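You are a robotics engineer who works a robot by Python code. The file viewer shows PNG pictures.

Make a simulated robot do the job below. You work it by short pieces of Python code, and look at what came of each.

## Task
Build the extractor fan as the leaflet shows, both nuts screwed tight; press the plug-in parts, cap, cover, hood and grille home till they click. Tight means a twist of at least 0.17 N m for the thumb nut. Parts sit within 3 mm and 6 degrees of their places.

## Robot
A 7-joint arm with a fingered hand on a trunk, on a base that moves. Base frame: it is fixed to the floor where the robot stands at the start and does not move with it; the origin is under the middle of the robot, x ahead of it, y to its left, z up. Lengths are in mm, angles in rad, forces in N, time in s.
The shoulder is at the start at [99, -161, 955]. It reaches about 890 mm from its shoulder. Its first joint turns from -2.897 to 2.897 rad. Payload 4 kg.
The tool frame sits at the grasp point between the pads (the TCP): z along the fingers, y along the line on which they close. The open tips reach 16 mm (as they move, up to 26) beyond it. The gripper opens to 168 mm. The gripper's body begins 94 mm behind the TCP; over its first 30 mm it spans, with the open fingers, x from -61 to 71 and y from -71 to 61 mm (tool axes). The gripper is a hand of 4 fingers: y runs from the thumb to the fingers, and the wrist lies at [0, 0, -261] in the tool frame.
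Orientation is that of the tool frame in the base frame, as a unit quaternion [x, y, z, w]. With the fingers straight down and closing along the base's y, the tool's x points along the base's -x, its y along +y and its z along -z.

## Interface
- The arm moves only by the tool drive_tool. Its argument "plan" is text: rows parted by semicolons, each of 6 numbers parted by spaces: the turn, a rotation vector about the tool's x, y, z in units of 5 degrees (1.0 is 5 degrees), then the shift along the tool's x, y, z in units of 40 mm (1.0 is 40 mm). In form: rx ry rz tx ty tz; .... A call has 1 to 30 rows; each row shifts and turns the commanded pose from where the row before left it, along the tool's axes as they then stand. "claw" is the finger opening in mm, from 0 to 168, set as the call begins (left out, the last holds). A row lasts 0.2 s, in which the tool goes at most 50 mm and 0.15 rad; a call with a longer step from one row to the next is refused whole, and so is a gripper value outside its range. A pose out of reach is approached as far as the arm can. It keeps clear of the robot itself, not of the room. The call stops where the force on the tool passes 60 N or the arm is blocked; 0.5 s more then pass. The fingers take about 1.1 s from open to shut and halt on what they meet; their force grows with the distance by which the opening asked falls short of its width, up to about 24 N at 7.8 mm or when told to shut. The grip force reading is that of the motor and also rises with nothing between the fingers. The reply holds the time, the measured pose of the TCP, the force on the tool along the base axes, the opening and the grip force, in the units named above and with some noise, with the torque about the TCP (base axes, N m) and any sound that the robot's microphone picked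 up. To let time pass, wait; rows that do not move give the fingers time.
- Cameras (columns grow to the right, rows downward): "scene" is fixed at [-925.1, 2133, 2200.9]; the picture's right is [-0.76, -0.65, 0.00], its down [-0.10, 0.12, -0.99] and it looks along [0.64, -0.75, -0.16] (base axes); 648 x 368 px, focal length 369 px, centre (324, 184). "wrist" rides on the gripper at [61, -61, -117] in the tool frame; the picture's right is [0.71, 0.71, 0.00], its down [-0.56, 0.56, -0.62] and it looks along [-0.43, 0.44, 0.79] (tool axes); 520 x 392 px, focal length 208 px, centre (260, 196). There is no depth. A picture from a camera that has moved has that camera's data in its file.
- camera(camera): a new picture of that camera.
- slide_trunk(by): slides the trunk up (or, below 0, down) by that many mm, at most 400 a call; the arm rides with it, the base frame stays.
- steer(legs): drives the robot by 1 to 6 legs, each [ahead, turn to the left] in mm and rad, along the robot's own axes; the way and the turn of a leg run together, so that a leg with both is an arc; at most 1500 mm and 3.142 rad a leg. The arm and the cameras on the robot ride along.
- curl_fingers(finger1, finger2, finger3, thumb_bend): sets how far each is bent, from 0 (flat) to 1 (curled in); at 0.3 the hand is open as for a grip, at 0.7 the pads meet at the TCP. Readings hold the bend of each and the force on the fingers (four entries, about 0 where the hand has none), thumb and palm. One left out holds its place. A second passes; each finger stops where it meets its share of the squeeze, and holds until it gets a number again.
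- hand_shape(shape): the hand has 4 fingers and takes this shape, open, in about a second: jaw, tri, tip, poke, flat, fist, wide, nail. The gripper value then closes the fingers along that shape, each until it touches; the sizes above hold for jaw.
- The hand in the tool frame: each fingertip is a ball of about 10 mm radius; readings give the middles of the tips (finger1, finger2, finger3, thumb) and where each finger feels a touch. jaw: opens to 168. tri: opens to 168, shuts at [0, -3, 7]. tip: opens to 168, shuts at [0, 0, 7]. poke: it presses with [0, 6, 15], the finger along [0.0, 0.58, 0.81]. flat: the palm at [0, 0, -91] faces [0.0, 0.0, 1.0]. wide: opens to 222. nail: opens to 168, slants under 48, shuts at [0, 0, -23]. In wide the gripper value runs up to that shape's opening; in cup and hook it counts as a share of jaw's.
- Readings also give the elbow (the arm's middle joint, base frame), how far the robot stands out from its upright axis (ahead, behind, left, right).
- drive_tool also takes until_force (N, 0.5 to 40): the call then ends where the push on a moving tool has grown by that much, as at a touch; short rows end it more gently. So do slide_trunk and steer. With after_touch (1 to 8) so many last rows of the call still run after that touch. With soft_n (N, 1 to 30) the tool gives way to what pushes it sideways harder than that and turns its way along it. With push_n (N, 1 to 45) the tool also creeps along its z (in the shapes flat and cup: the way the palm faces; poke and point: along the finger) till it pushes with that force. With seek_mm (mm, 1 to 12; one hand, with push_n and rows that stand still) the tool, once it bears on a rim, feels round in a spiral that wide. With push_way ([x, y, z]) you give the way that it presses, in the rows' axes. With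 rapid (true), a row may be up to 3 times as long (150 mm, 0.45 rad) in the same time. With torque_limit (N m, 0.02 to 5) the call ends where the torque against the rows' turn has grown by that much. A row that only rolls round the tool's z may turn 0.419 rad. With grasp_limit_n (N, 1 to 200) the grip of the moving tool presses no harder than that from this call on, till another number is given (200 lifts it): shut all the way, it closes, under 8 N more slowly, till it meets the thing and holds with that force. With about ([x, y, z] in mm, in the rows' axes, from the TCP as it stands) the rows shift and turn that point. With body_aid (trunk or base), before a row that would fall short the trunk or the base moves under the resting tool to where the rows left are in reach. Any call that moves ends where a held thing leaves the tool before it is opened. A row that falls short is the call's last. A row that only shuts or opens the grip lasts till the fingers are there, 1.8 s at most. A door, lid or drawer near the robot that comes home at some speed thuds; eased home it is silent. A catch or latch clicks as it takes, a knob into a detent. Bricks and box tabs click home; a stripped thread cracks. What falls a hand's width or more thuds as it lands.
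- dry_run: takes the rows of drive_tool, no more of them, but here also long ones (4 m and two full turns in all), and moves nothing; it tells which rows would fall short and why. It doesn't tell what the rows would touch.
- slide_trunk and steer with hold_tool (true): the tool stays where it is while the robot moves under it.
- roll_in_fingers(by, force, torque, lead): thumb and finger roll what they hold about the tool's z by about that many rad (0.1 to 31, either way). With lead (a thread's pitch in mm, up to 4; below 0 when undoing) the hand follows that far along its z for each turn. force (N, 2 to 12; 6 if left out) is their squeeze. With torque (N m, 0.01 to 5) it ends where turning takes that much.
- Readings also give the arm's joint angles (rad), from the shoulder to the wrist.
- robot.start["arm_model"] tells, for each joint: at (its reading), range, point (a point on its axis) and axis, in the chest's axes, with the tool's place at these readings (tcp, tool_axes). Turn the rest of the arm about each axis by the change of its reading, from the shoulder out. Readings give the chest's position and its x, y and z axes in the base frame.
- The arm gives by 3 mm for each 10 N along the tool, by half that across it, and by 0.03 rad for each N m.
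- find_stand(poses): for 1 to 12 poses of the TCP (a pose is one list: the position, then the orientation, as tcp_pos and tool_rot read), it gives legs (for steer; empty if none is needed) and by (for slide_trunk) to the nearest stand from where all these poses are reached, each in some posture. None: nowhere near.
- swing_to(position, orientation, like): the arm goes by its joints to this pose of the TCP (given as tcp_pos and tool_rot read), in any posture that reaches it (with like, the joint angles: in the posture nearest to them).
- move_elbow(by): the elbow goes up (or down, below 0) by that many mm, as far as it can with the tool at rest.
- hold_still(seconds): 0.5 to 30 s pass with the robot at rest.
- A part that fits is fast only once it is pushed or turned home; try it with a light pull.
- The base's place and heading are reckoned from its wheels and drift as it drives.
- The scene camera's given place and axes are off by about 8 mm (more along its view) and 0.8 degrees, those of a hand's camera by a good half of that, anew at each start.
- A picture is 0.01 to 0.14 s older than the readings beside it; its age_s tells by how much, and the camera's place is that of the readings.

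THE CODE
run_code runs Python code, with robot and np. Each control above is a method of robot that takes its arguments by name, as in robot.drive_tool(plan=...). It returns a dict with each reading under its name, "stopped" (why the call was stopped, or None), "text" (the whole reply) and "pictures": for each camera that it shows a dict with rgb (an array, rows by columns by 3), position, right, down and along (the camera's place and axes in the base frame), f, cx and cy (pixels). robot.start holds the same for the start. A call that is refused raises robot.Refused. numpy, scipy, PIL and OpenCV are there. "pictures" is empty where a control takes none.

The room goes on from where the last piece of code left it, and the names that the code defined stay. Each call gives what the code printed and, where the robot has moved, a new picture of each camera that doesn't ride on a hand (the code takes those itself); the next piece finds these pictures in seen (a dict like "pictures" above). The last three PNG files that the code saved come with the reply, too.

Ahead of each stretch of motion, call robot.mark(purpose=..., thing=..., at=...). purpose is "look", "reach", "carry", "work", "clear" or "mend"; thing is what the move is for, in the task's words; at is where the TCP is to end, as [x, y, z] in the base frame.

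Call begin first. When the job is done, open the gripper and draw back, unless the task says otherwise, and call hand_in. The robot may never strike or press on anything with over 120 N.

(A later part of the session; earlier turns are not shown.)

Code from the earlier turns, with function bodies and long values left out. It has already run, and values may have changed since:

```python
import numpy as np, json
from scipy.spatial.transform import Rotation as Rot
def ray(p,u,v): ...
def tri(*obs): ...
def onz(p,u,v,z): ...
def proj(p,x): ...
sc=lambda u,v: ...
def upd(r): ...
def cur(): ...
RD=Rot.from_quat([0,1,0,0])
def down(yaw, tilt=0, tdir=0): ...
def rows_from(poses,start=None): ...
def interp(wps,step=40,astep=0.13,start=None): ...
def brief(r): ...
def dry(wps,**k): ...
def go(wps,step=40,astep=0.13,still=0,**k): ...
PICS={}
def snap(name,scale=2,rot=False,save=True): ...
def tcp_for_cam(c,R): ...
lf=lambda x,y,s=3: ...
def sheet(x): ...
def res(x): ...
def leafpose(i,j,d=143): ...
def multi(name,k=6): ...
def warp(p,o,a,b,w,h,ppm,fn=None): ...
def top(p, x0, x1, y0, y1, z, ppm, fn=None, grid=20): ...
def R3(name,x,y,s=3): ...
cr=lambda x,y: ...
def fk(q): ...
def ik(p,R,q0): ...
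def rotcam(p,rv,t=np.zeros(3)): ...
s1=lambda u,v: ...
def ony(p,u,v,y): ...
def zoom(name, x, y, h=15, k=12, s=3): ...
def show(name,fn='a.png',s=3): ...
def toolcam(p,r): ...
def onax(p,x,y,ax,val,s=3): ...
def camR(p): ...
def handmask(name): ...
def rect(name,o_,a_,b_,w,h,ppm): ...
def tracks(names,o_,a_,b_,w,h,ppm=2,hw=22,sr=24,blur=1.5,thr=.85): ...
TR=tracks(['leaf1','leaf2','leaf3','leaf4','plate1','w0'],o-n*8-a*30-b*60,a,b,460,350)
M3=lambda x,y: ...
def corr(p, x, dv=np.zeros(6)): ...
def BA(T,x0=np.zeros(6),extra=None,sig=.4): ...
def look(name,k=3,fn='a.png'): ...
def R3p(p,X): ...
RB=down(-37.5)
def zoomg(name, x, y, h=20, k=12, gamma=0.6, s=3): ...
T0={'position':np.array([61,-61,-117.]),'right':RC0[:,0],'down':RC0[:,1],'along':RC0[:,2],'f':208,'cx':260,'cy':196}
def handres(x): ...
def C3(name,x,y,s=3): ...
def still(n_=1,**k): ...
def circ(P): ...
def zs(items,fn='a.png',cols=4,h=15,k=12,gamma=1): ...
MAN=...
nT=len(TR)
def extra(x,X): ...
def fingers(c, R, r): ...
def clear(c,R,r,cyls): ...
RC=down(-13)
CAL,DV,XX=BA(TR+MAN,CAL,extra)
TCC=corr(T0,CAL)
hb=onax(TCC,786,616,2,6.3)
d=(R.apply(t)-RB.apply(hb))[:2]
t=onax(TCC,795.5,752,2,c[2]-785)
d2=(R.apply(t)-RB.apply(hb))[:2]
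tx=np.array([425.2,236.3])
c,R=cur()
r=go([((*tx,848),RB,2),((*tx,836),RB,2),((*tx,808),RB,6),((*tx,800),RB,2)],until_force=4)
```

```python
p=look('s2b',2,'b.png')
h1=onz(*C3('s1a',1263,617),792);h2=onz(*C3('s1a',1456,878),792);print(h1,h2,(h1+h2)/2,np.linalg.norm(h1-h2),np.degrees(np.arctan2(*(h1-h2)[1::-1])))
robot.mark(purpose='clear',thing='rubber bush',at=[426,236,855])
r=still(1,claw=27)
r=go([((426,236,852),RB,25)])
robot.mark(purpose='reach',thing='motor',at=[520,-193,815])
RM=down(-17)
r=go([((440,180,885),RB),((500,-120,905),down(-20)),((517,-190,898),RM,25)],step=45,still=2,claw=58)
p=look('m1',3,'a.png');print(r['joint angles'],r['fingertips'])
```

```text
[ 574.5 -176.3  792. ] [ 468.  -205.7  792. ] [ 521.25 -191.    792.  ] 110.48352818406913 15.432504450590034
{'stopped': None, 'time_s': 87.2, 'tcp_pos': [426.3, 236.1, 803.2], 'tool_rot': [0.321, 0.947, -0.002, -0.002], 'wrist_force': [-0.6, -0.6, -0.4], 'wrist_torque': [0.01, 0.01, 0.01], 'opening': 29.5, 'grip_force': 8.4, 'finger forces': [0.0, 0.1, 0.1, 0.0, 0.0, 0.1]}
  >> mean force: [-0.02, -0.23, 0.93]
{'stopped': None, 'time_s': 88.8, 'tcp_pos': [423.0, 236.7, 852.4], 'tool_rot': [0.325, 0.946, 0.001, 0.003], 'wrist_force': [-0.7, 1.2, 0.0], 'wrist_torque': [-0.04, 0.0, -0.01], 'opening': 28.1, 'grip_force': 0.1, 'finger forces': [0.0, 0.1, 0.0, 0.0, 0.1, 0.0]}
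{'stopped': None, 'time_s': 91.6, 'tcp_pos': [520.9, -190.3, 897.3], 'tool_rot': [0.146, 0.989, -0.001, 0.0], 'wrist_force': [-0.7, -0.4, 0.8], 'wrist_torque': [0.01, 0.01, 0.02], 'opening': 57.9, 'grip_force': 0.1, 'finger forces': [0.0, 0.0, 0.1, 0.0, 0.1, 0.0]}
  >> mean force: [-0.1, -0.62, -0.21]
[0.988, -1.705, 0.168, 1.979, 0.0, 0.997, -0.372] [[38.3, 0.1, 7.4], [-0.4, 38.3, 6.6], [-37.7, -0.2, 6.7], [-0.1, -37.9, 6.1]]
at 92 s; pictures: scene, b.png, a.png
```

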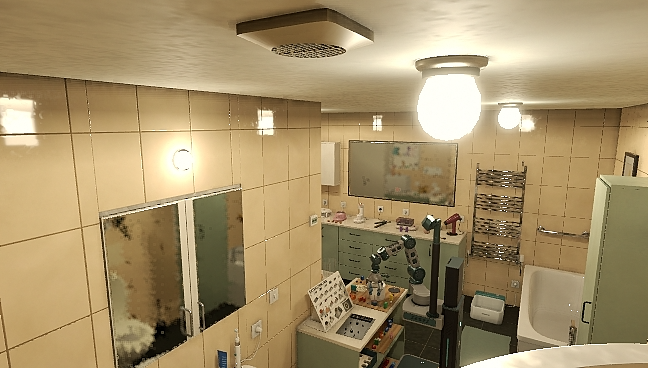

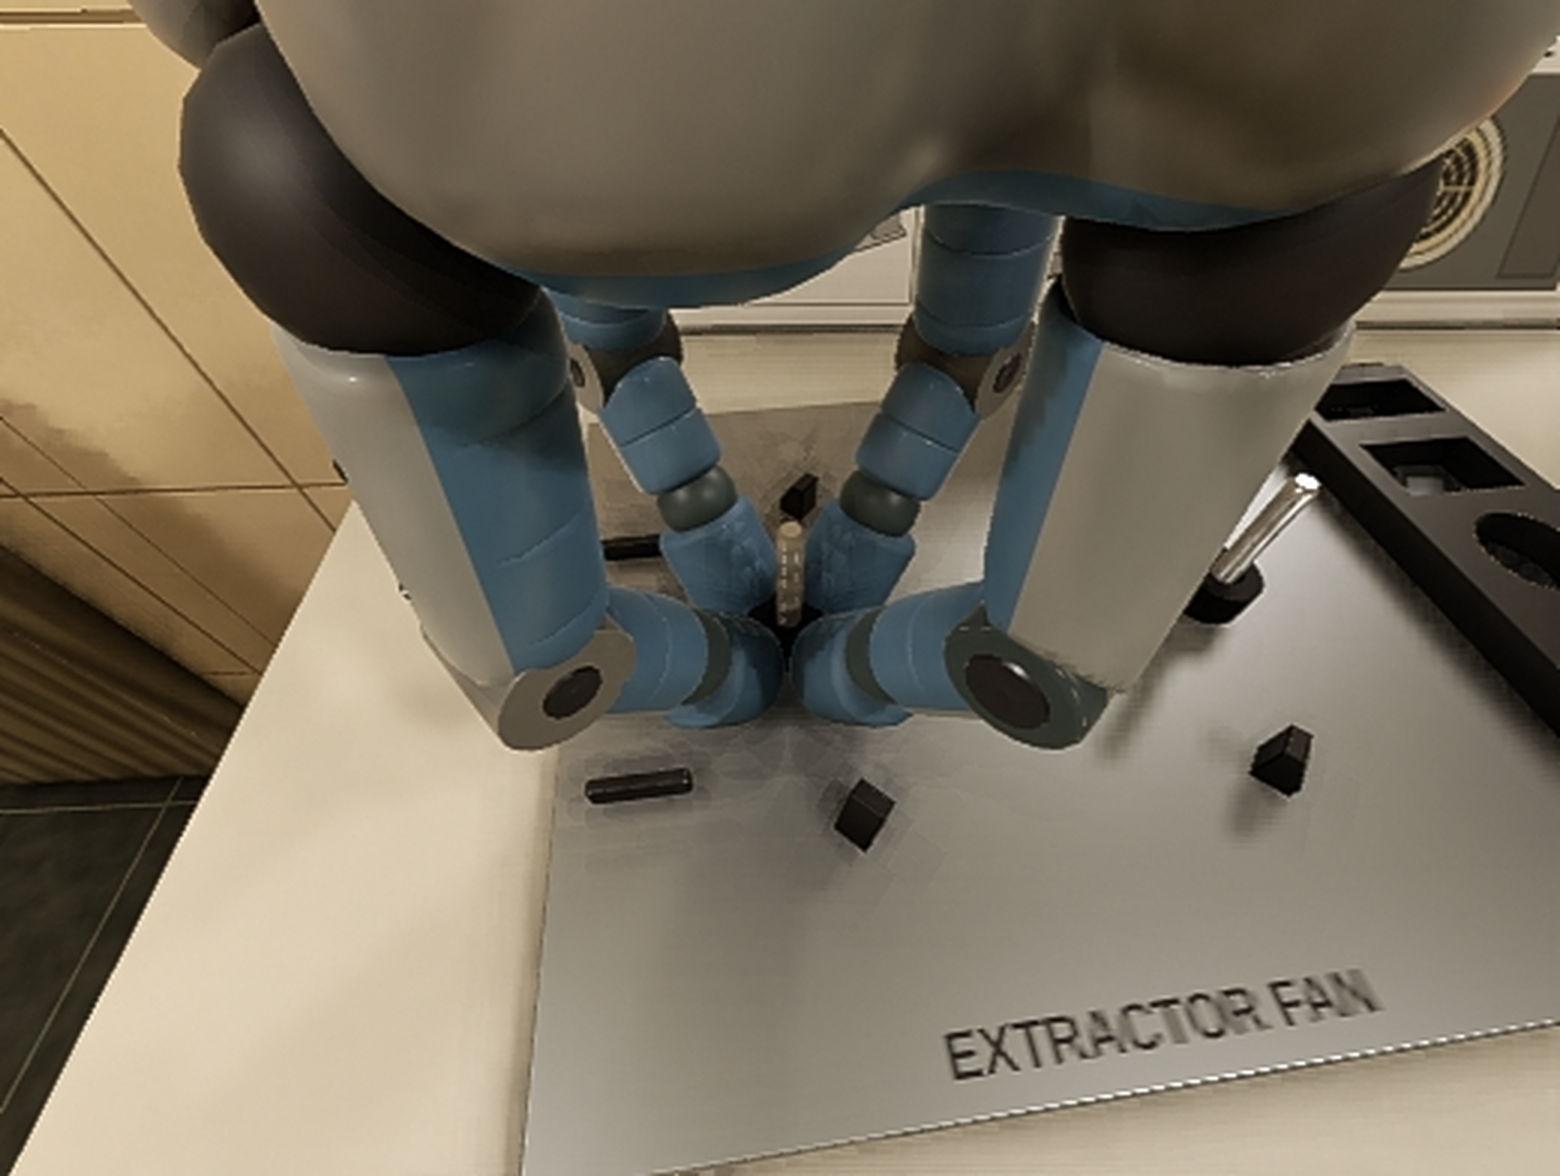

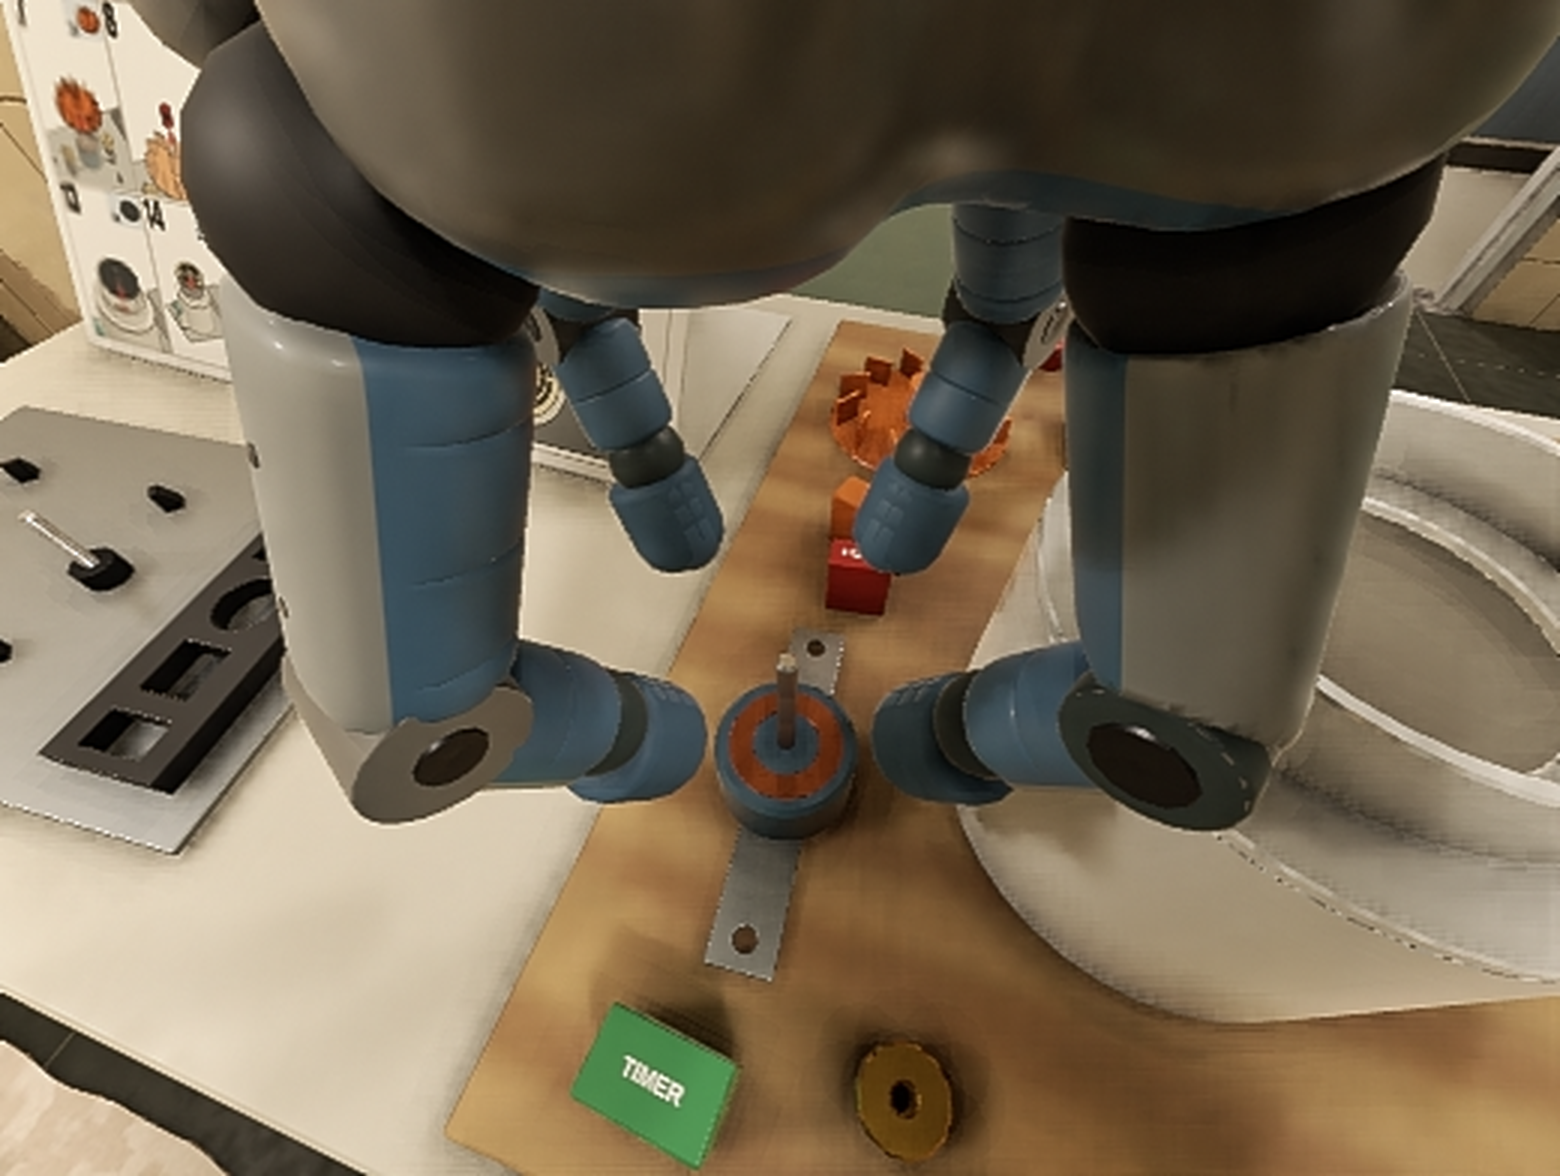

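```python
print('far hole',tri(C3('s1a',1263,617),C3('m1',816,648)),'near',tri(C3('s1a',1456,878),C3('m1',744,939)))
print('shaft top',tri(C3('s1a',1537,617),C3('m1',787,660)),'shaft base',tri(C3('s1a',1410,692),C3('m1',787,742)))
for z in (815,820):print(z,circ([onz(*C3('m1',*uv),z) for uv in ((716,750),(856,745),(750,690),(820,690),(785,815))]))
print('hood',circ([onz(*C3('m1',*uv),789) for uv in ((962,815),(1000,890),(1070,965),(1150,1008),(1230,1023))]))
cy=dict(hood=(585,-306,72,898),green=(429,-205,18,832),red=(605,-182,16,826))
for ps in (-12,-17,-22):print(ps,clear([521,-191,812],down(ps),38,cy))
zs([('m1',787,680),('m1',787,760),('m1',816,648),('m1',744,939),('s1a',1525,625),('s1a',1263,617),('s1a',1456,878),('s1a',1410,692)],h=15)
```

```text
far hole (array([ 574.3, -176. ,  792.4]), [0.1, 0.1]) near (array([ 467.9, -204.2,  793.5]), [0.5, 0.5])
shaft top (array([ 520.8, -190. ,  871.6]), [0.7, 0.7]) shaft base (array([ 520.6, -190.9,  823.5]), [0.5, 0.5])
815 (array([ 522.8, -189.3,   23.6]), np.float64(0.1))
820 (array([ 520.9, -190.3,   23. ]), np.float64(0.1))
hood (array([ 579.1, -307.9,   68.9]), np.float64(0.3))
-12 {'hood': (8.1, 3), 'green': (13.3, 0), 'red': (9.6, 2)}
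-17 {'hood': (11.3, 2), 'green': (17.7, 0), 'red': (13.4, 2)}
-22 {'hood': (5.7, 2), 'green': (22.5, 0), 'red': (17.8, 2)}
at 92 s; pictures: a.png
```

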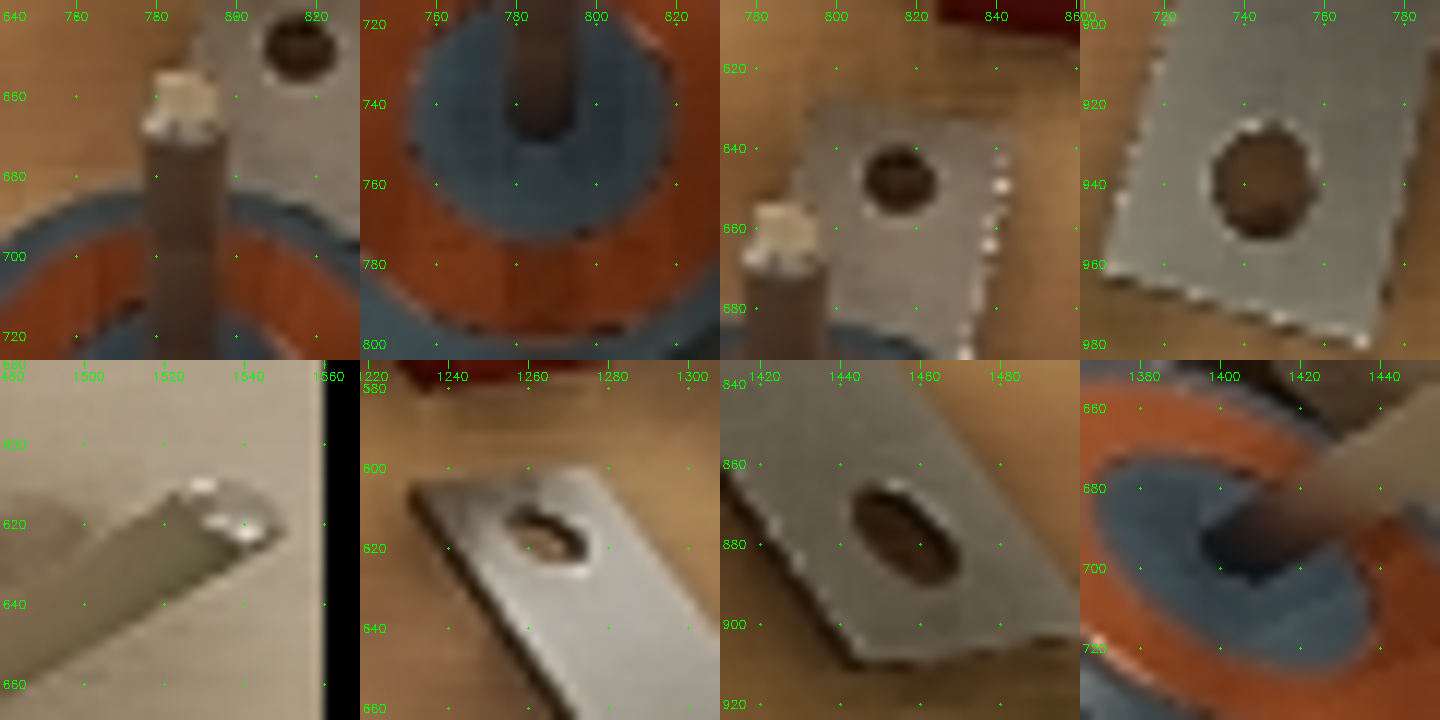

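```python
r=go([((521,-190.3,840),RM,22),((521,-190.3,817),RM,9)],until_force=None) if False else go([((521,-190.3,840),RM,22),((521,-190.3,817),RM,9)],still=1)
r=still(4,claw=0,grasp_limit_n=16);print(r['fingertips'])
p=look('m2',2,'b.png')
robot.mark(purpose='carry',thing='motor',at=[440,182,826])
r=go([((521,-190,835),RM,9),((518,-186,880),RM,25)],still=1)
p=look('m3',3,'a.png')
```

```text
{'stopped': None, 'time_s': 93.1, 'tcp_pos': [520.0, -189.5, 816.9], 'tool_rot': [0.146, 0.989, -0.002, 0.0], 'wrist_force': [0.1, 0.4, 0.1], 'wrist_torque': [-0.04, 0.01, 0.0], 'opening': 57.9, 'grip_force': 0.1, 'finger forces': [0.0, 0.1, 0.1, 0.0, 0.0, 0.1]}
{'stopped': None, 'time_s': 95.3, 'tcp_pos': [519.9, -189.8, 816.7], 'tool_rot': [0.147, 0.989, -0.002, 0.0], 'wrist_force': [-0.2, 0.6, 0.3], 'wrist_torque': [0.02, -0.06, -0.03], 'opening': 43.7, 'grip_force': 16.3, 'finger forces': [14.1, 13.8, 14.2, 0.1, 14.0, 0.1]}
  >> mean force: [0.07, -0.19, 0.04] | touch: [[23.0, 0.0, 6.4], [0.5, 23.8, 6.3], [-23.8, 0.2, 7.0], [-0.2, -22.8, 7.5]]
[[29.6, 0.1, 5.6], [-0.1, 30.9, 5.7], [-31.0, 0.7, 6.1], [-0.8, -29.4, 6.2]]
{'stopped': None, 'time_s': 97.3, 'tcp_pos': [518.7, -186.8, 879.7], 'tool_rot': [0.146, 0.989, 0.001, -0.003], 'wrist_force': [0.4, 0.5, -2.8], 'wrist_torque': [-0.01, 0.0, -0.01], 'opening': 43.7, 'grip_force': 15.9, 'finger forces': [14.2, 13.8, 14.0, 0.0, 13.9, 0.0]}
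  >> touch: [[22.1, -0.7, 6.1], [0.4, 25.2, 5.5], [-23.6, -0.2, 5.6], [0.5, -23.5, 6.1]]
at 97 s; pictures: scene, b.png, a.png
```

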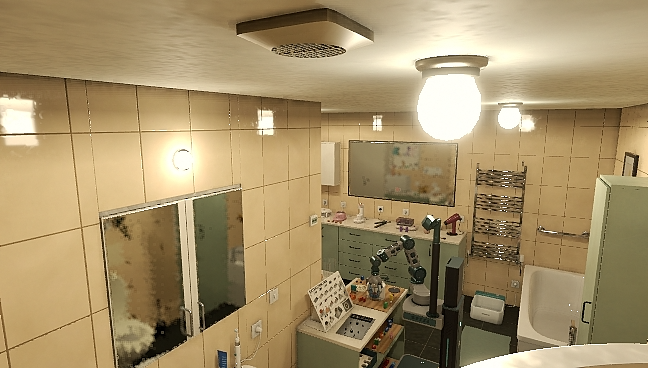

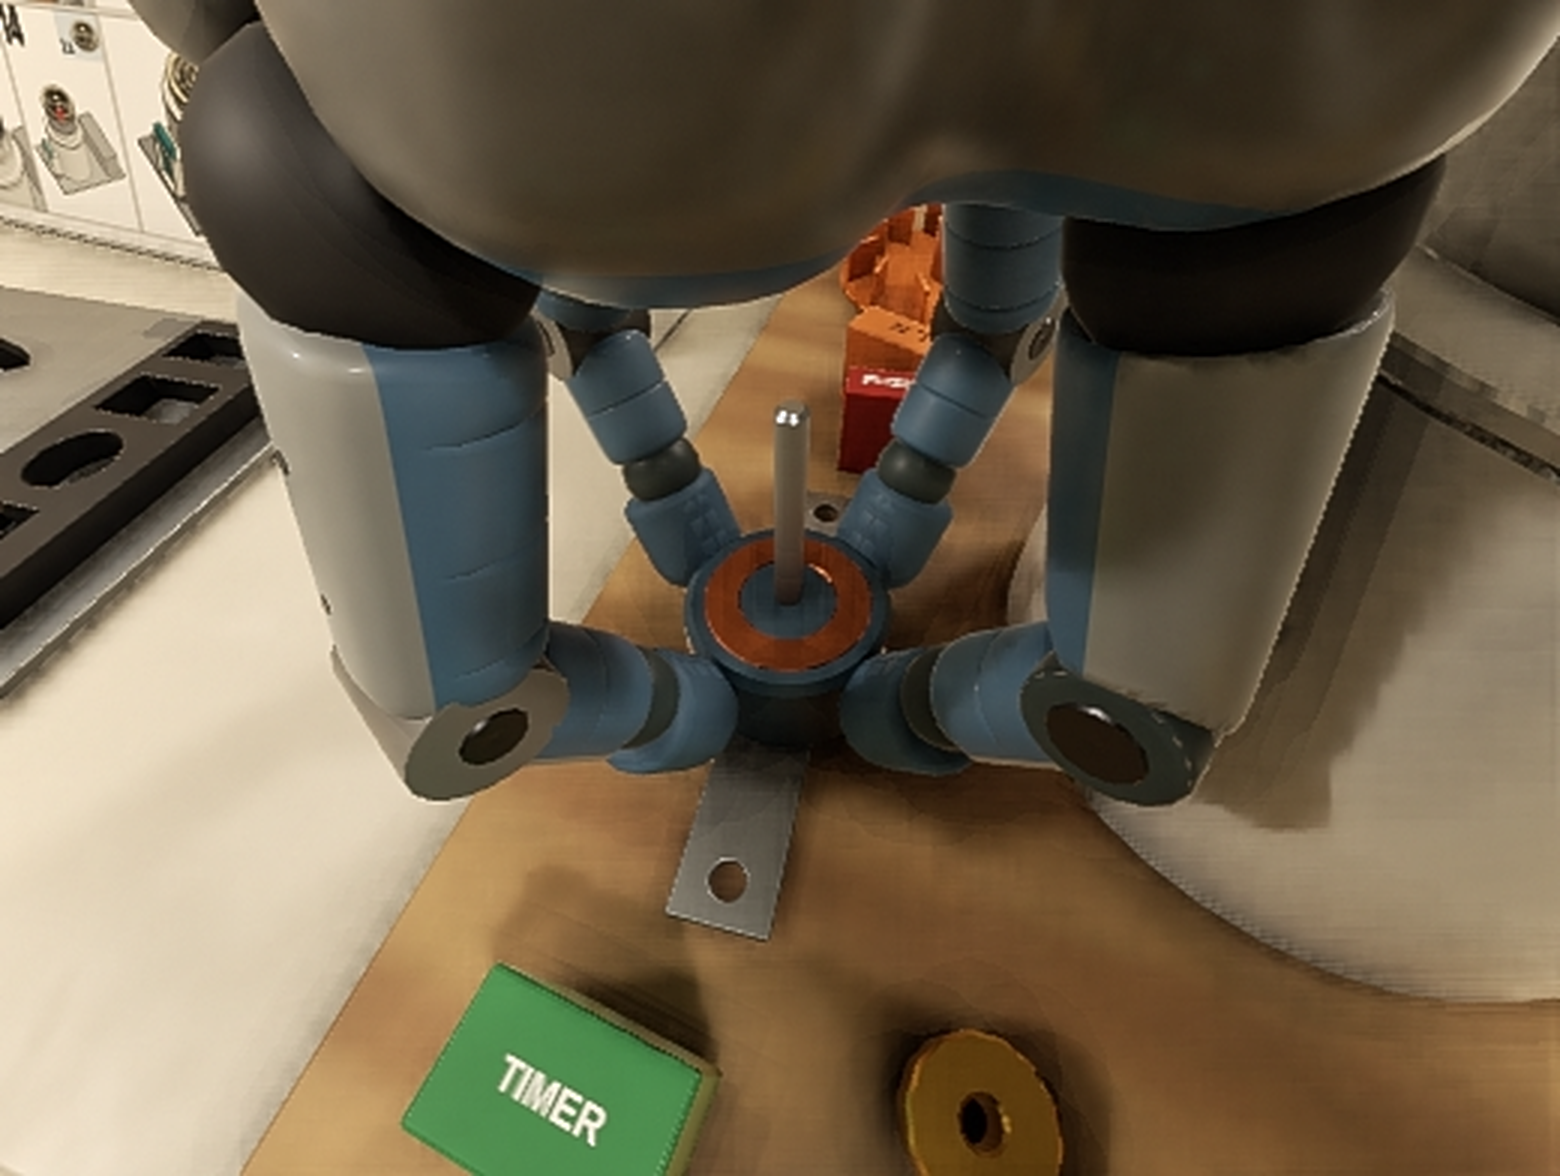

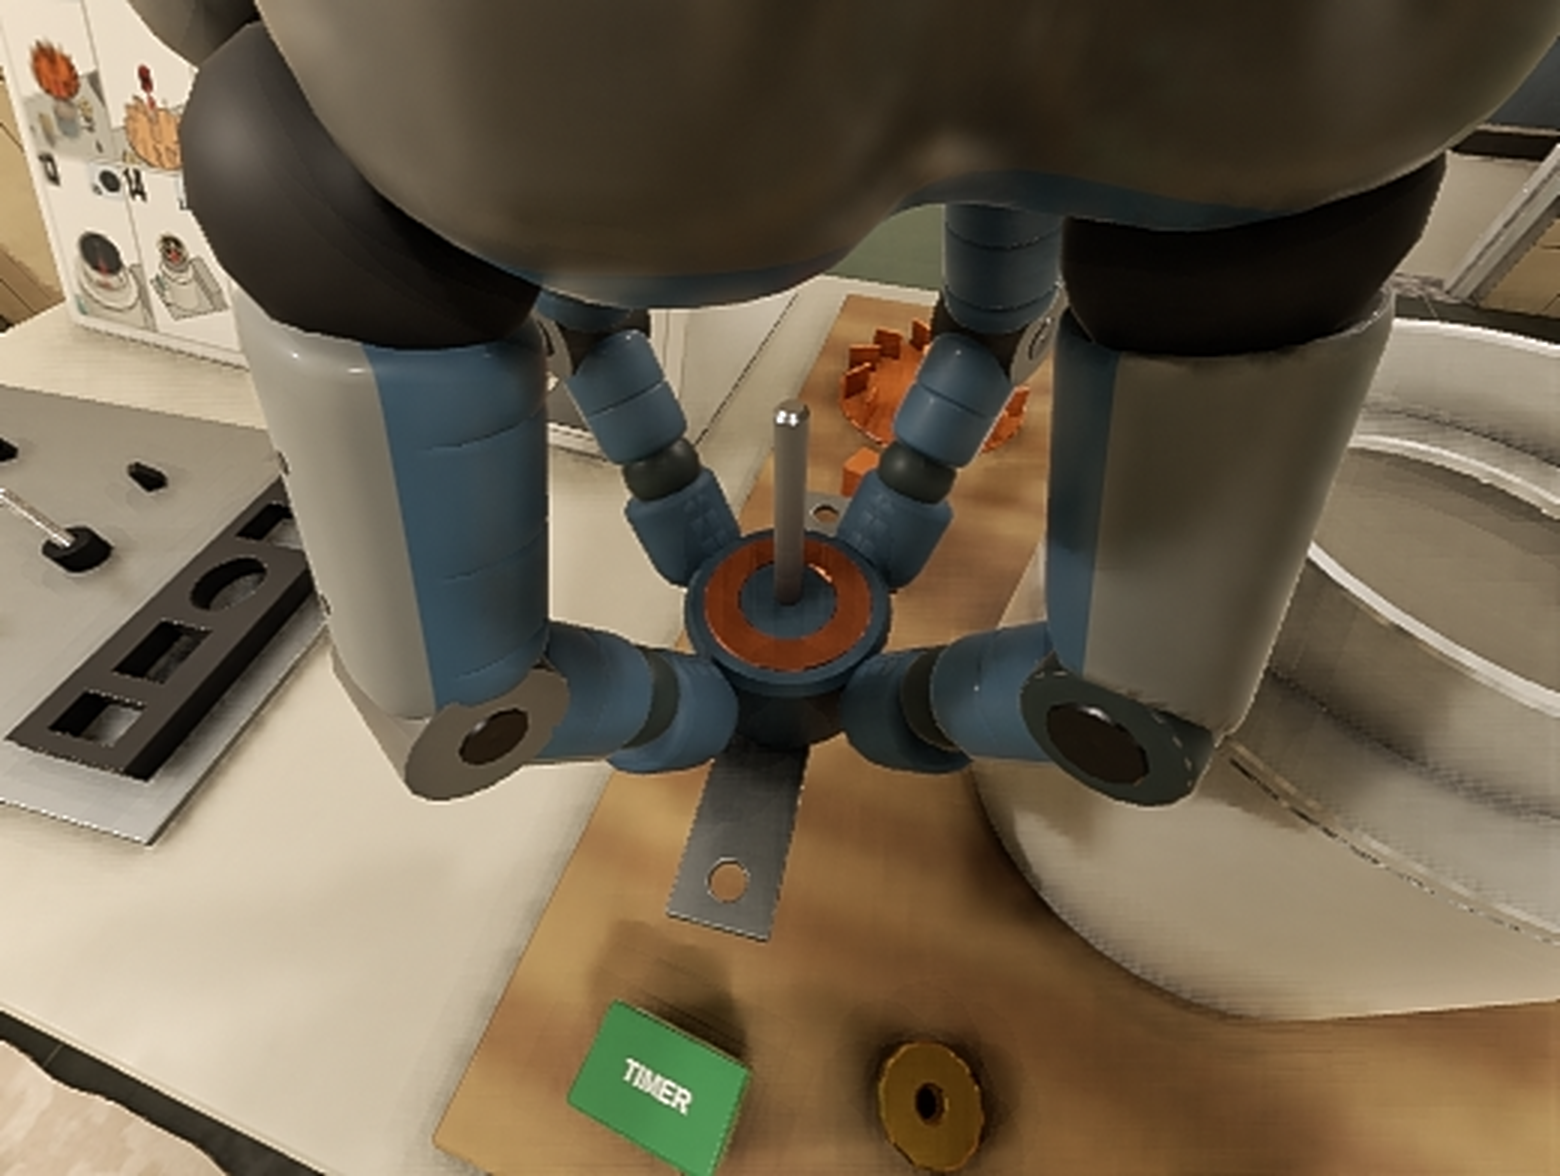

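```python
Hn=onax(TCC,728,880.5,2,24.2);Hf=onax(TCC,826,513,2,24.2);print(Hn,Hf,(Hn+Hf)/2,np.linalg.norm(Hn-Hf))
SR=np.array([455.0,129.2]);SL=np.array([426.1,236.1]);print(np.linalg.norm(SR-SL))
def ang(v):return np.degrees(np.arctan2(v[1],v[0]))
psi=ang(SL-SR)-ang(RD.apply(Hf-Hn));print(psi)
RP=down(psi);mid=(SL+SR)/2;tm=mid-RP.apply((Hn+Hf)/2)[:2];print(tm)
wps=[((495,-100,900),down(-5)),((455,100,895),down(55)),((*tm,880),RP,25),((*tm,868),RP,8)]
dry(wps)
r=go(wps,step=40,still=2)
p=look('m4',3,'a.png');print(r['joint angles'])
```

```text
[ 46.2 -28.9  24.2] [-46.3  29.1  24.2] [-0.05  0.1  24.2 ] 109.17989741706117
110.73761781797548
73.03923354312172
[440.63106463 182.57300308]
18 every row is in reach
fingertips at the last pose, as now bent (base frame): [[433.0, 155.0, 863.0], [413.0, 192.0, 863.0], [451.0, 213.0, 863.0], [470.0, 175.0, 863.0]]
{'stopped': None, 'time_s': 101.8, 'tcp_pos': [441.7, 184.4, 869.2], 'tool_rot': [-0.594, 0.804, -0.002, 0.0], 'wrist_force': [0.2, 0.7, -2.5], 'wrist_torque': [0.0, 0.04, -0.01], 'opening': 43.9, 'grip_force': 16.4, 'finger forces': [13.7, 15.4, 14.0, 0.0, 14.5, 0.0]}
  >> mean force: [-0.27, -0.01, -3.08] | touch: [[23.9, -0.1, 5.3], [0.3, 24.2, 5.3], [-23.5, 0.3, 5.4], [-0.1, -23.6, 7.0]]
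[0.037, -1.255, 0.843, 1.025, 0.009, 1.276, -1.44]
at 102 s; pictures: scene, a.png
```

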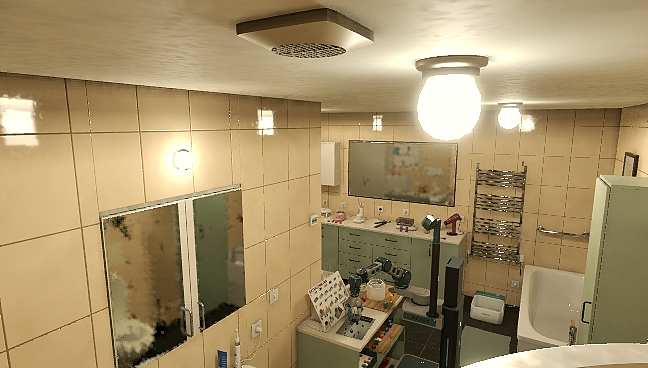

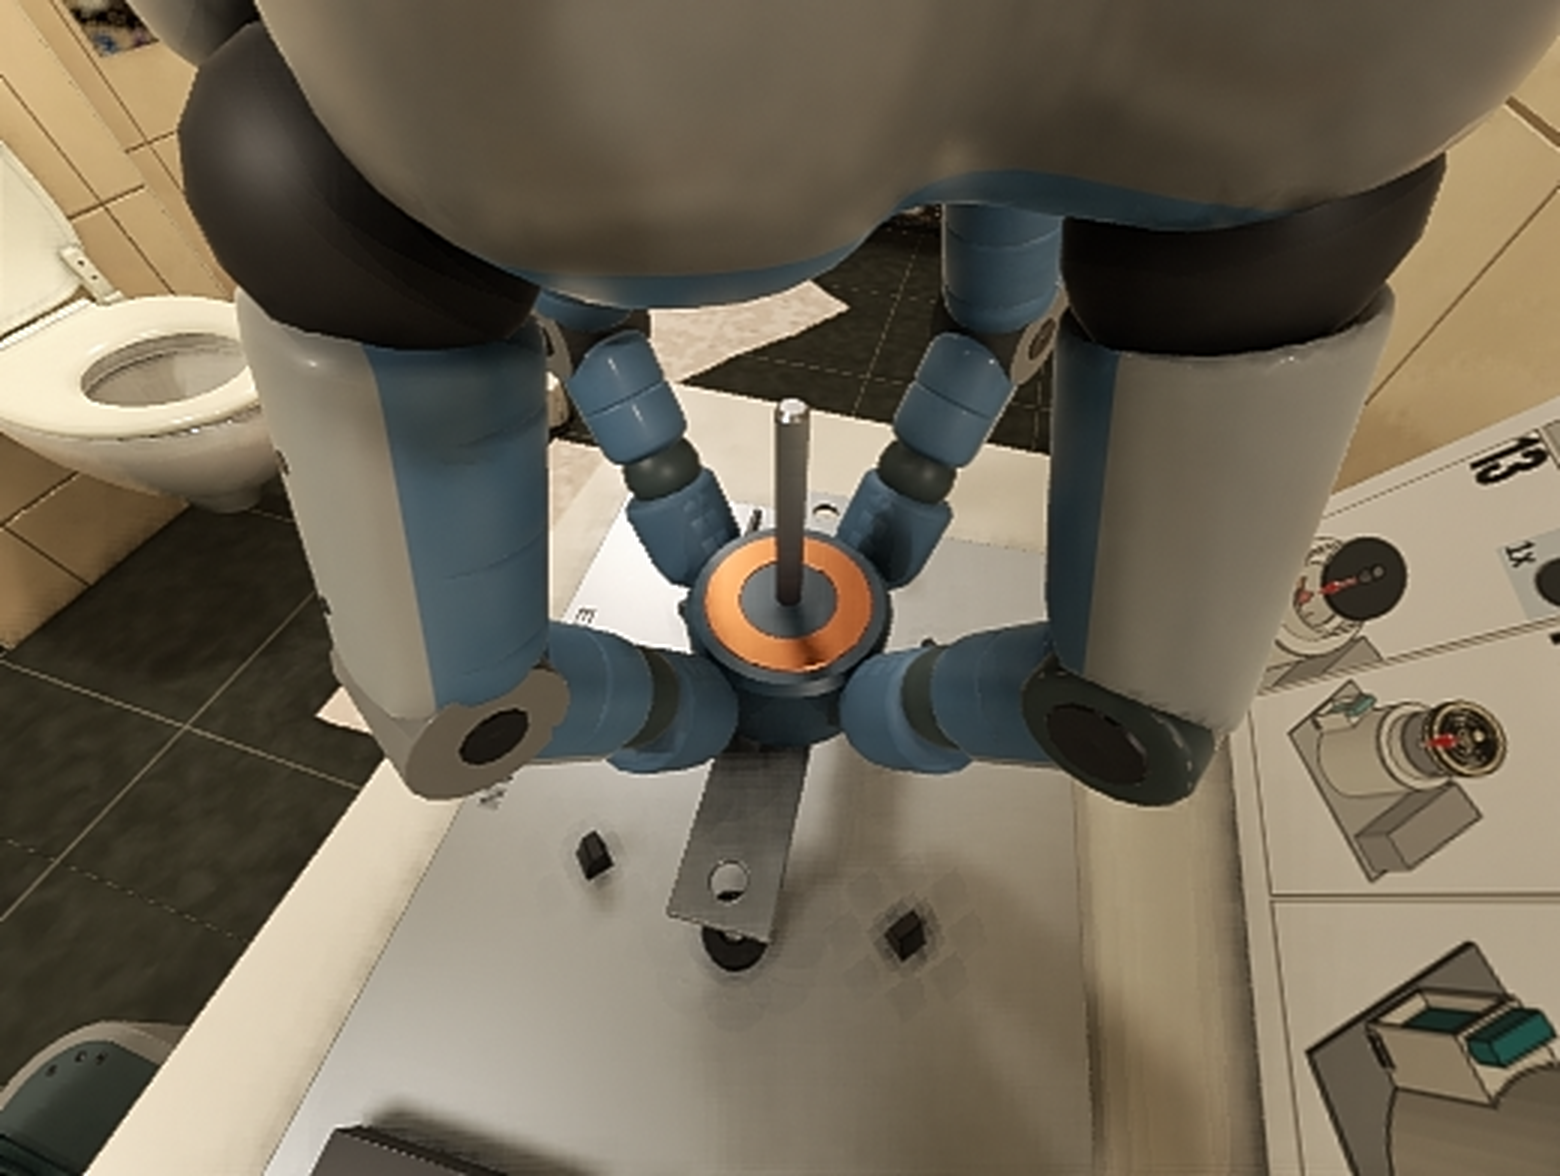

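```python
zs([('m4',733,925),('m4',826,520),('m4',594,855),('m4',905,935),('m4',345,1130),('m4',728,880)],cols=3,h=18,gamma=.7)
pc=corr(PICS['m4'],CAL)
print(R3p(pc,[*SR,796]),R3p(pc,[*SR,828]),R3p(pc,[*SL,828]))
print(onz(*C3('m4',735,937),796),onz(*C3('m4',343,1128),796),XX[nT+21])
c,R=cur();print(c+R.apply(Hn),c+R.apply(Hf),SR,SL)
```

```text
[733. 933.] [725. 910.] [817. 551.]
[456.  128.5 796. ] [395.9  52.4 796. ] [394.81909548  49.32753086 795.54711952]
[455.80830778 131.67057331 845.20305828] [427.54498387 237.12800163 844.79644776] [455.  129.2] [426.1 236.1]
at 102 s; pictures: a.png
```

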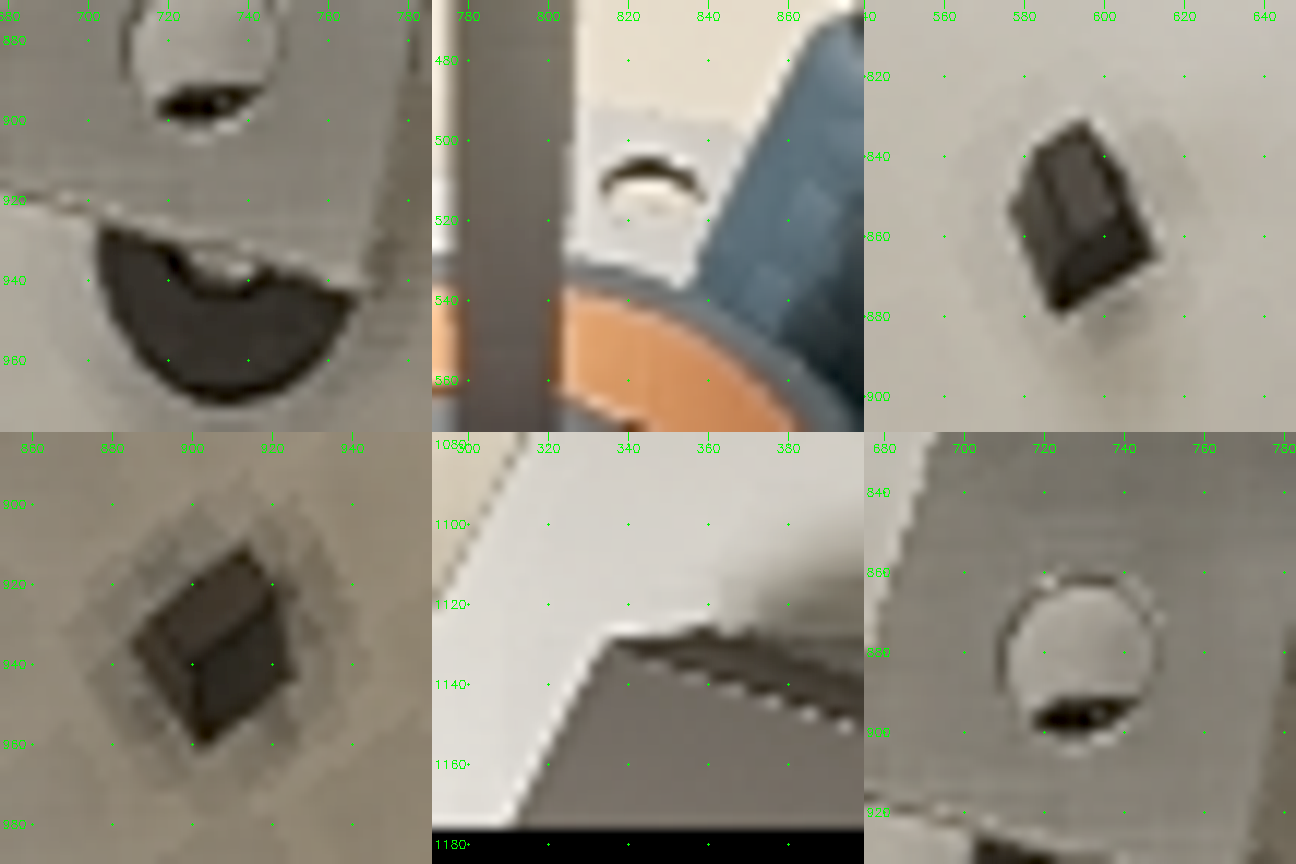

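```python
tx=np.array([440.8,182.8])
r=go([((*tx,858),RP,4)],still=2)
p=look('m5',3,None)
zs([('m5',730,895),('m5',826,520)],cols=2,h=18,k=16,gamma=.8)
c,R=cur();print(c+R.apply(Hn),c+R.apply(Hf))
pc=corr(PICS['m5'],CAL);print(R3p(pc,[*SR,828]),R3p(pc,[*SL,828]))
```

```text
{'stopped': None, 'time_s': 103.3, 'tcp_pos': [441.2, 182.6, 855.9], 'tool_rot': [-0.593, 0.805, 0.003, 0.003], 'wrist_force': [-0.2, -0.5, -3.3], 'wrist_torque': [0.01, -0.01, 0.0], 'opening': 43.9, 'grip_force': 16.1, 'finger forces': [13.6, 15.3, 13.9, 0.0, 14.4, 0.0]}
  >> mean force: [-0.07, -0.31, -2.9] | touch: [[23.1, 0.2, 6.3], [-0.4, 23.6, 5.7], [-24.2, 0.2, 6.8], [0.0, -24.0, 5.5]]
[455.13472029 130.11386307 831.27645435] [427.16550177 235.64703529 832.12638213]
[724. 884.] [821. 522.]
at 103 s; pictures: scene, a.png
```

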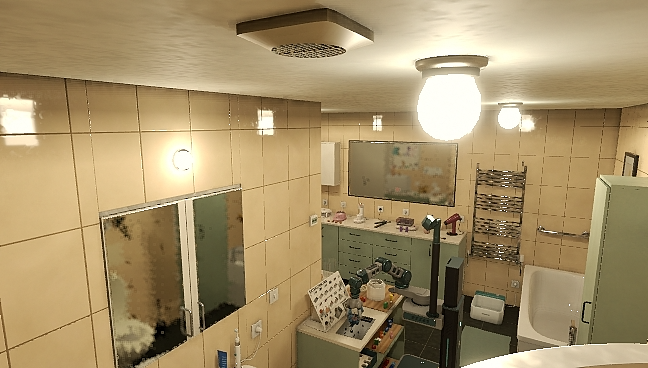

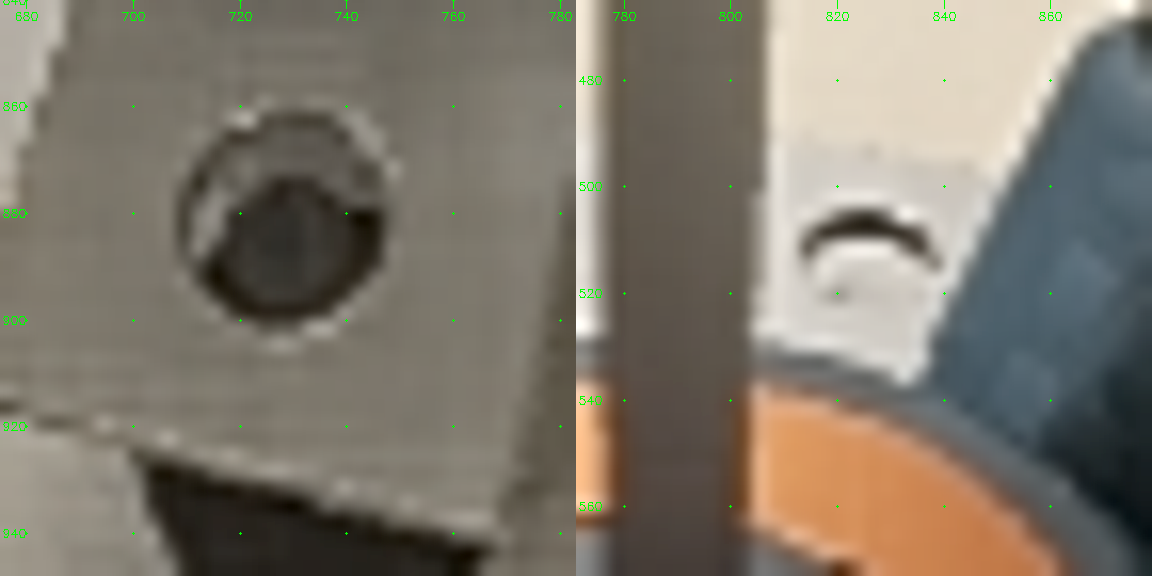

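```python
c,R=cur();RP2=Rot.from_euler('z',0.5,degrees=True)*R
tx=c[:2]+[-0.4,-0.1]
r=go([((*tx,855.5),RP2,2),((*tx,847),RP2,1.5),((*tx,829),RP2,5),((*tx,819),RP2,2)],until_force=5)
p=look('m6',2,'a.png')
```

```text
{'stopped': "stopped in row 16: the force on the tool changed by as much as was asked; the commanded pose now lies on the row's line, as far along as the tool got", 'time_s': 106.9, 'tcp_pos': [442.3, 183.1, 826.2], 'tool_rot': [-0.597, 0.802, 0.001, 0.004], 'wrist_force': [0.2, -0.8, -0.3], 'wrist_torque': [-0.04, 0.02, 0.01], 'opening': 44.0, 'grip_force': 16.4, 'finger forces': [15.1, 15.5, 14.3, 0.0, 14.3, 0.0]}
  >> touch: [[23.3, 0.9, 6.1], [0.3, 23.8, 6.0], [-23.8, -0.4, 6.3], [0.3, -23.1, 6.3]]
at 107 s; pictures: scene, a.png
```

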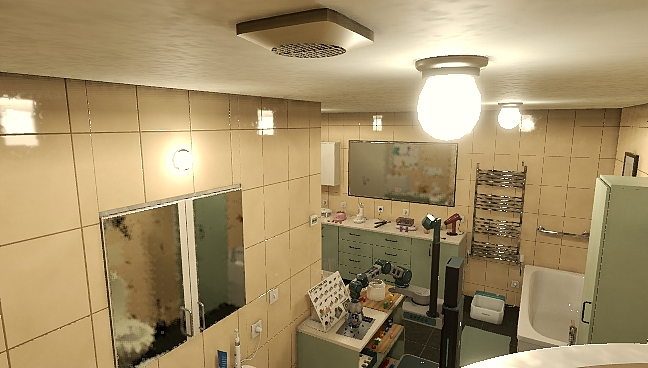

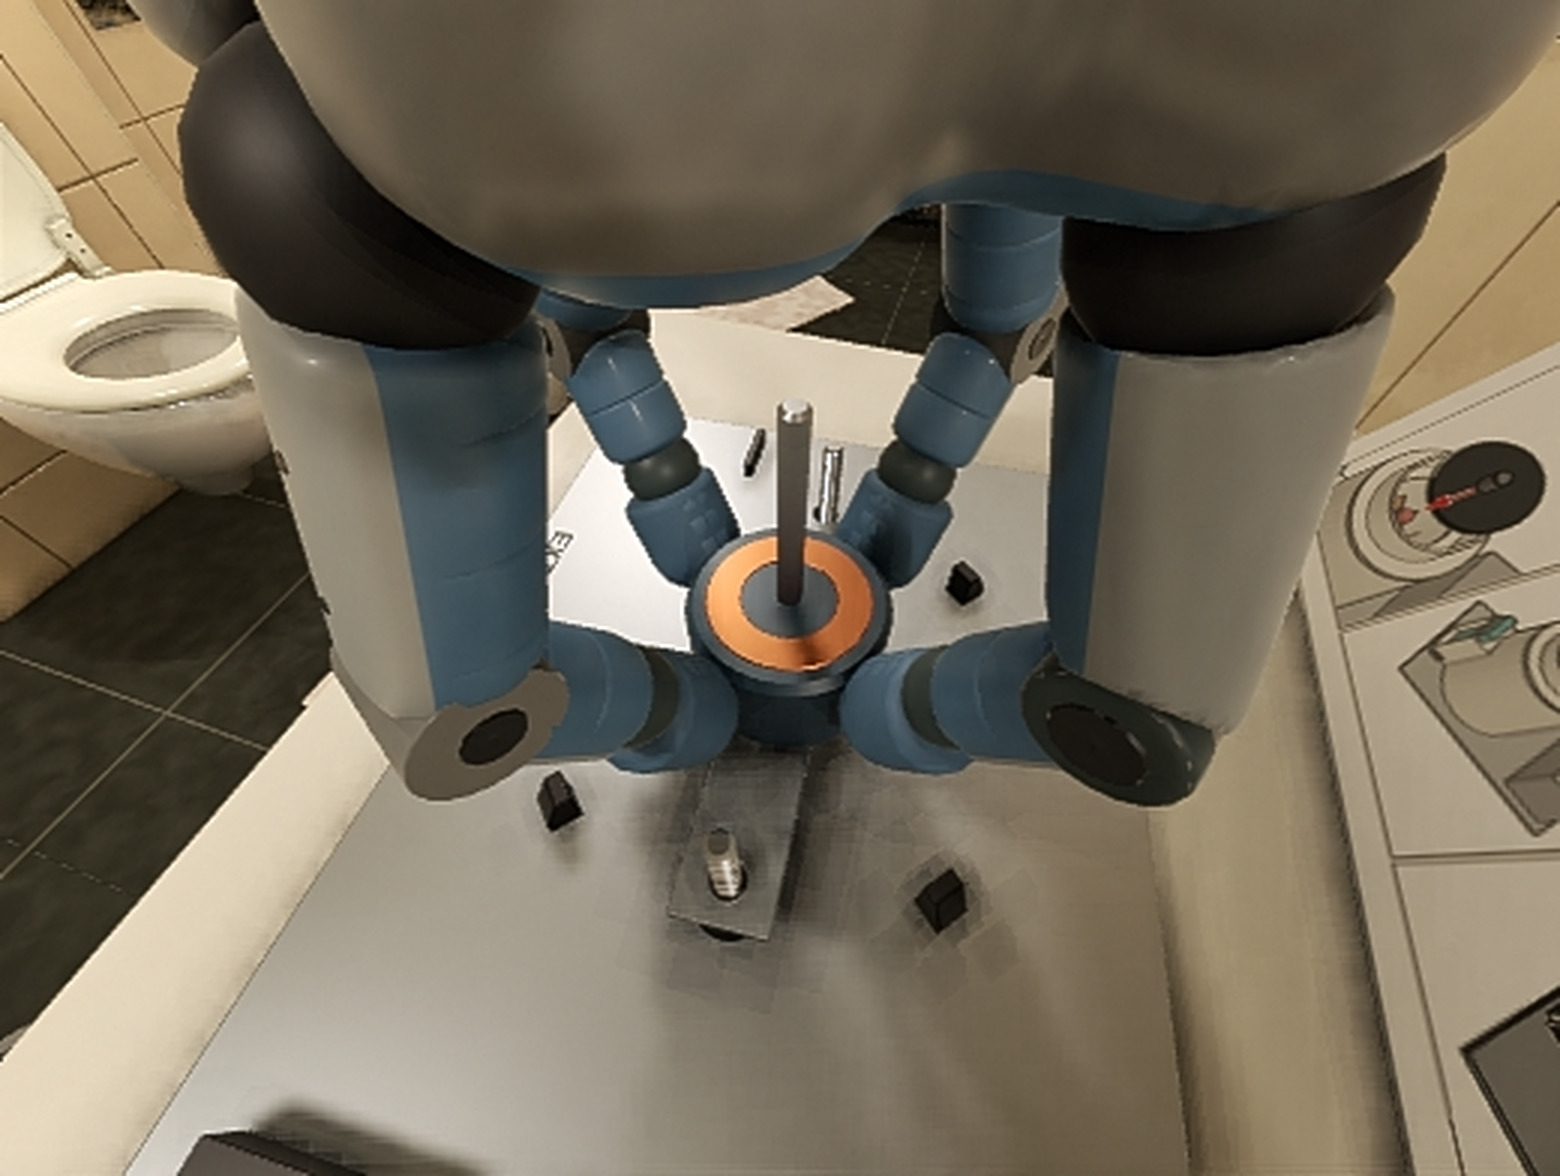

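```python
robot.mark(purpose='clear',thing='motor',at=[442,183,910])
r=still(1,claw=56)
p=look('m7',2,'b.png')
r=go([((442,183,850),RP2,15),((442,181,908),RP2,35)])
RF=down(58)
wps=[((470,80,930),RP2),((540,-130,950),down(66)),((690,-330,955),down(60)),((820,-428,915),RF),((845,-440,895),RF,20)]
dry(wps)
robot.mark(purpose='reach',thing='rubber bush',at=[864,-438,807])
r=go(wps,step=45,claw=29,still=2)
p=look('b3a',3,'a.png');print(r['joint angles'],r['chest position'])
```

```text
{'stopped': None, 'time_s': 108.2, 'tcp_pos': [442.3, 183.3, 826.0], 'tool_rot': [-0.597, 0.802, 0.002, 0.005], 'wrist_force': [-0.1, -0.4, 0.5], 'wrist_torque': [0.0, -0.01, -0.02], 'opening': 56.4, 'grip_force': 0.1, 'finger forces': [0.0, 0.0, 0.0, 0.1, 0.1, 0.0]}
  >> mean force: [0.01, -0.22, -0.2]
{'stopped': None, 'time_s': 109.5, 'tcp_pos': [441.7, 179.8, 909.1], 'tool_rot': [-0.597, 0.802, 0.003, 0.0], 'wrist_force': [0.8, 0.6, -0.4], 'wrist_torque': [-0.03, -0.01, -0.01], 'opening': 56.7, 'grip_force': 0.0, 'finger forces': [0.0, 0.0, 0.0, 0.0, 0.0, 0.1]}
23 every row is in reach
fingertips at the last pose, as now bent (base frame): [[825.0, -472.0, 888.0], [812.0, -420.0, 889.0], [864.0, -409.0, 888.0], [876.0, -460.0, 889.0]]
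{'stopped': None, 'time_s': 114.4, 'tcp_pos': [844.7, -440.4, 892.5], 'tool_rot': [-0.485, 0.875, -0.002, -0.002], 'wrist_force': [-0.4, 0.5, -0.2], 'wrist_torque': [-0.02, 0.01, 0.0], 'opening': 28.7, 'grip_force': 0.0, 'finger forces': [0.0, 0.1, 0.1, 0.1, 0.1, 0.1]}
  >> mean force: [0.32, -0.25, -0.07]
[0.829, -0.641, 0.902, 0.853, 0.028, 1.386, -2.611] [137.5, -349.1, 1037.4]
at 114 s; pictures: scene, b.png, a.png
```

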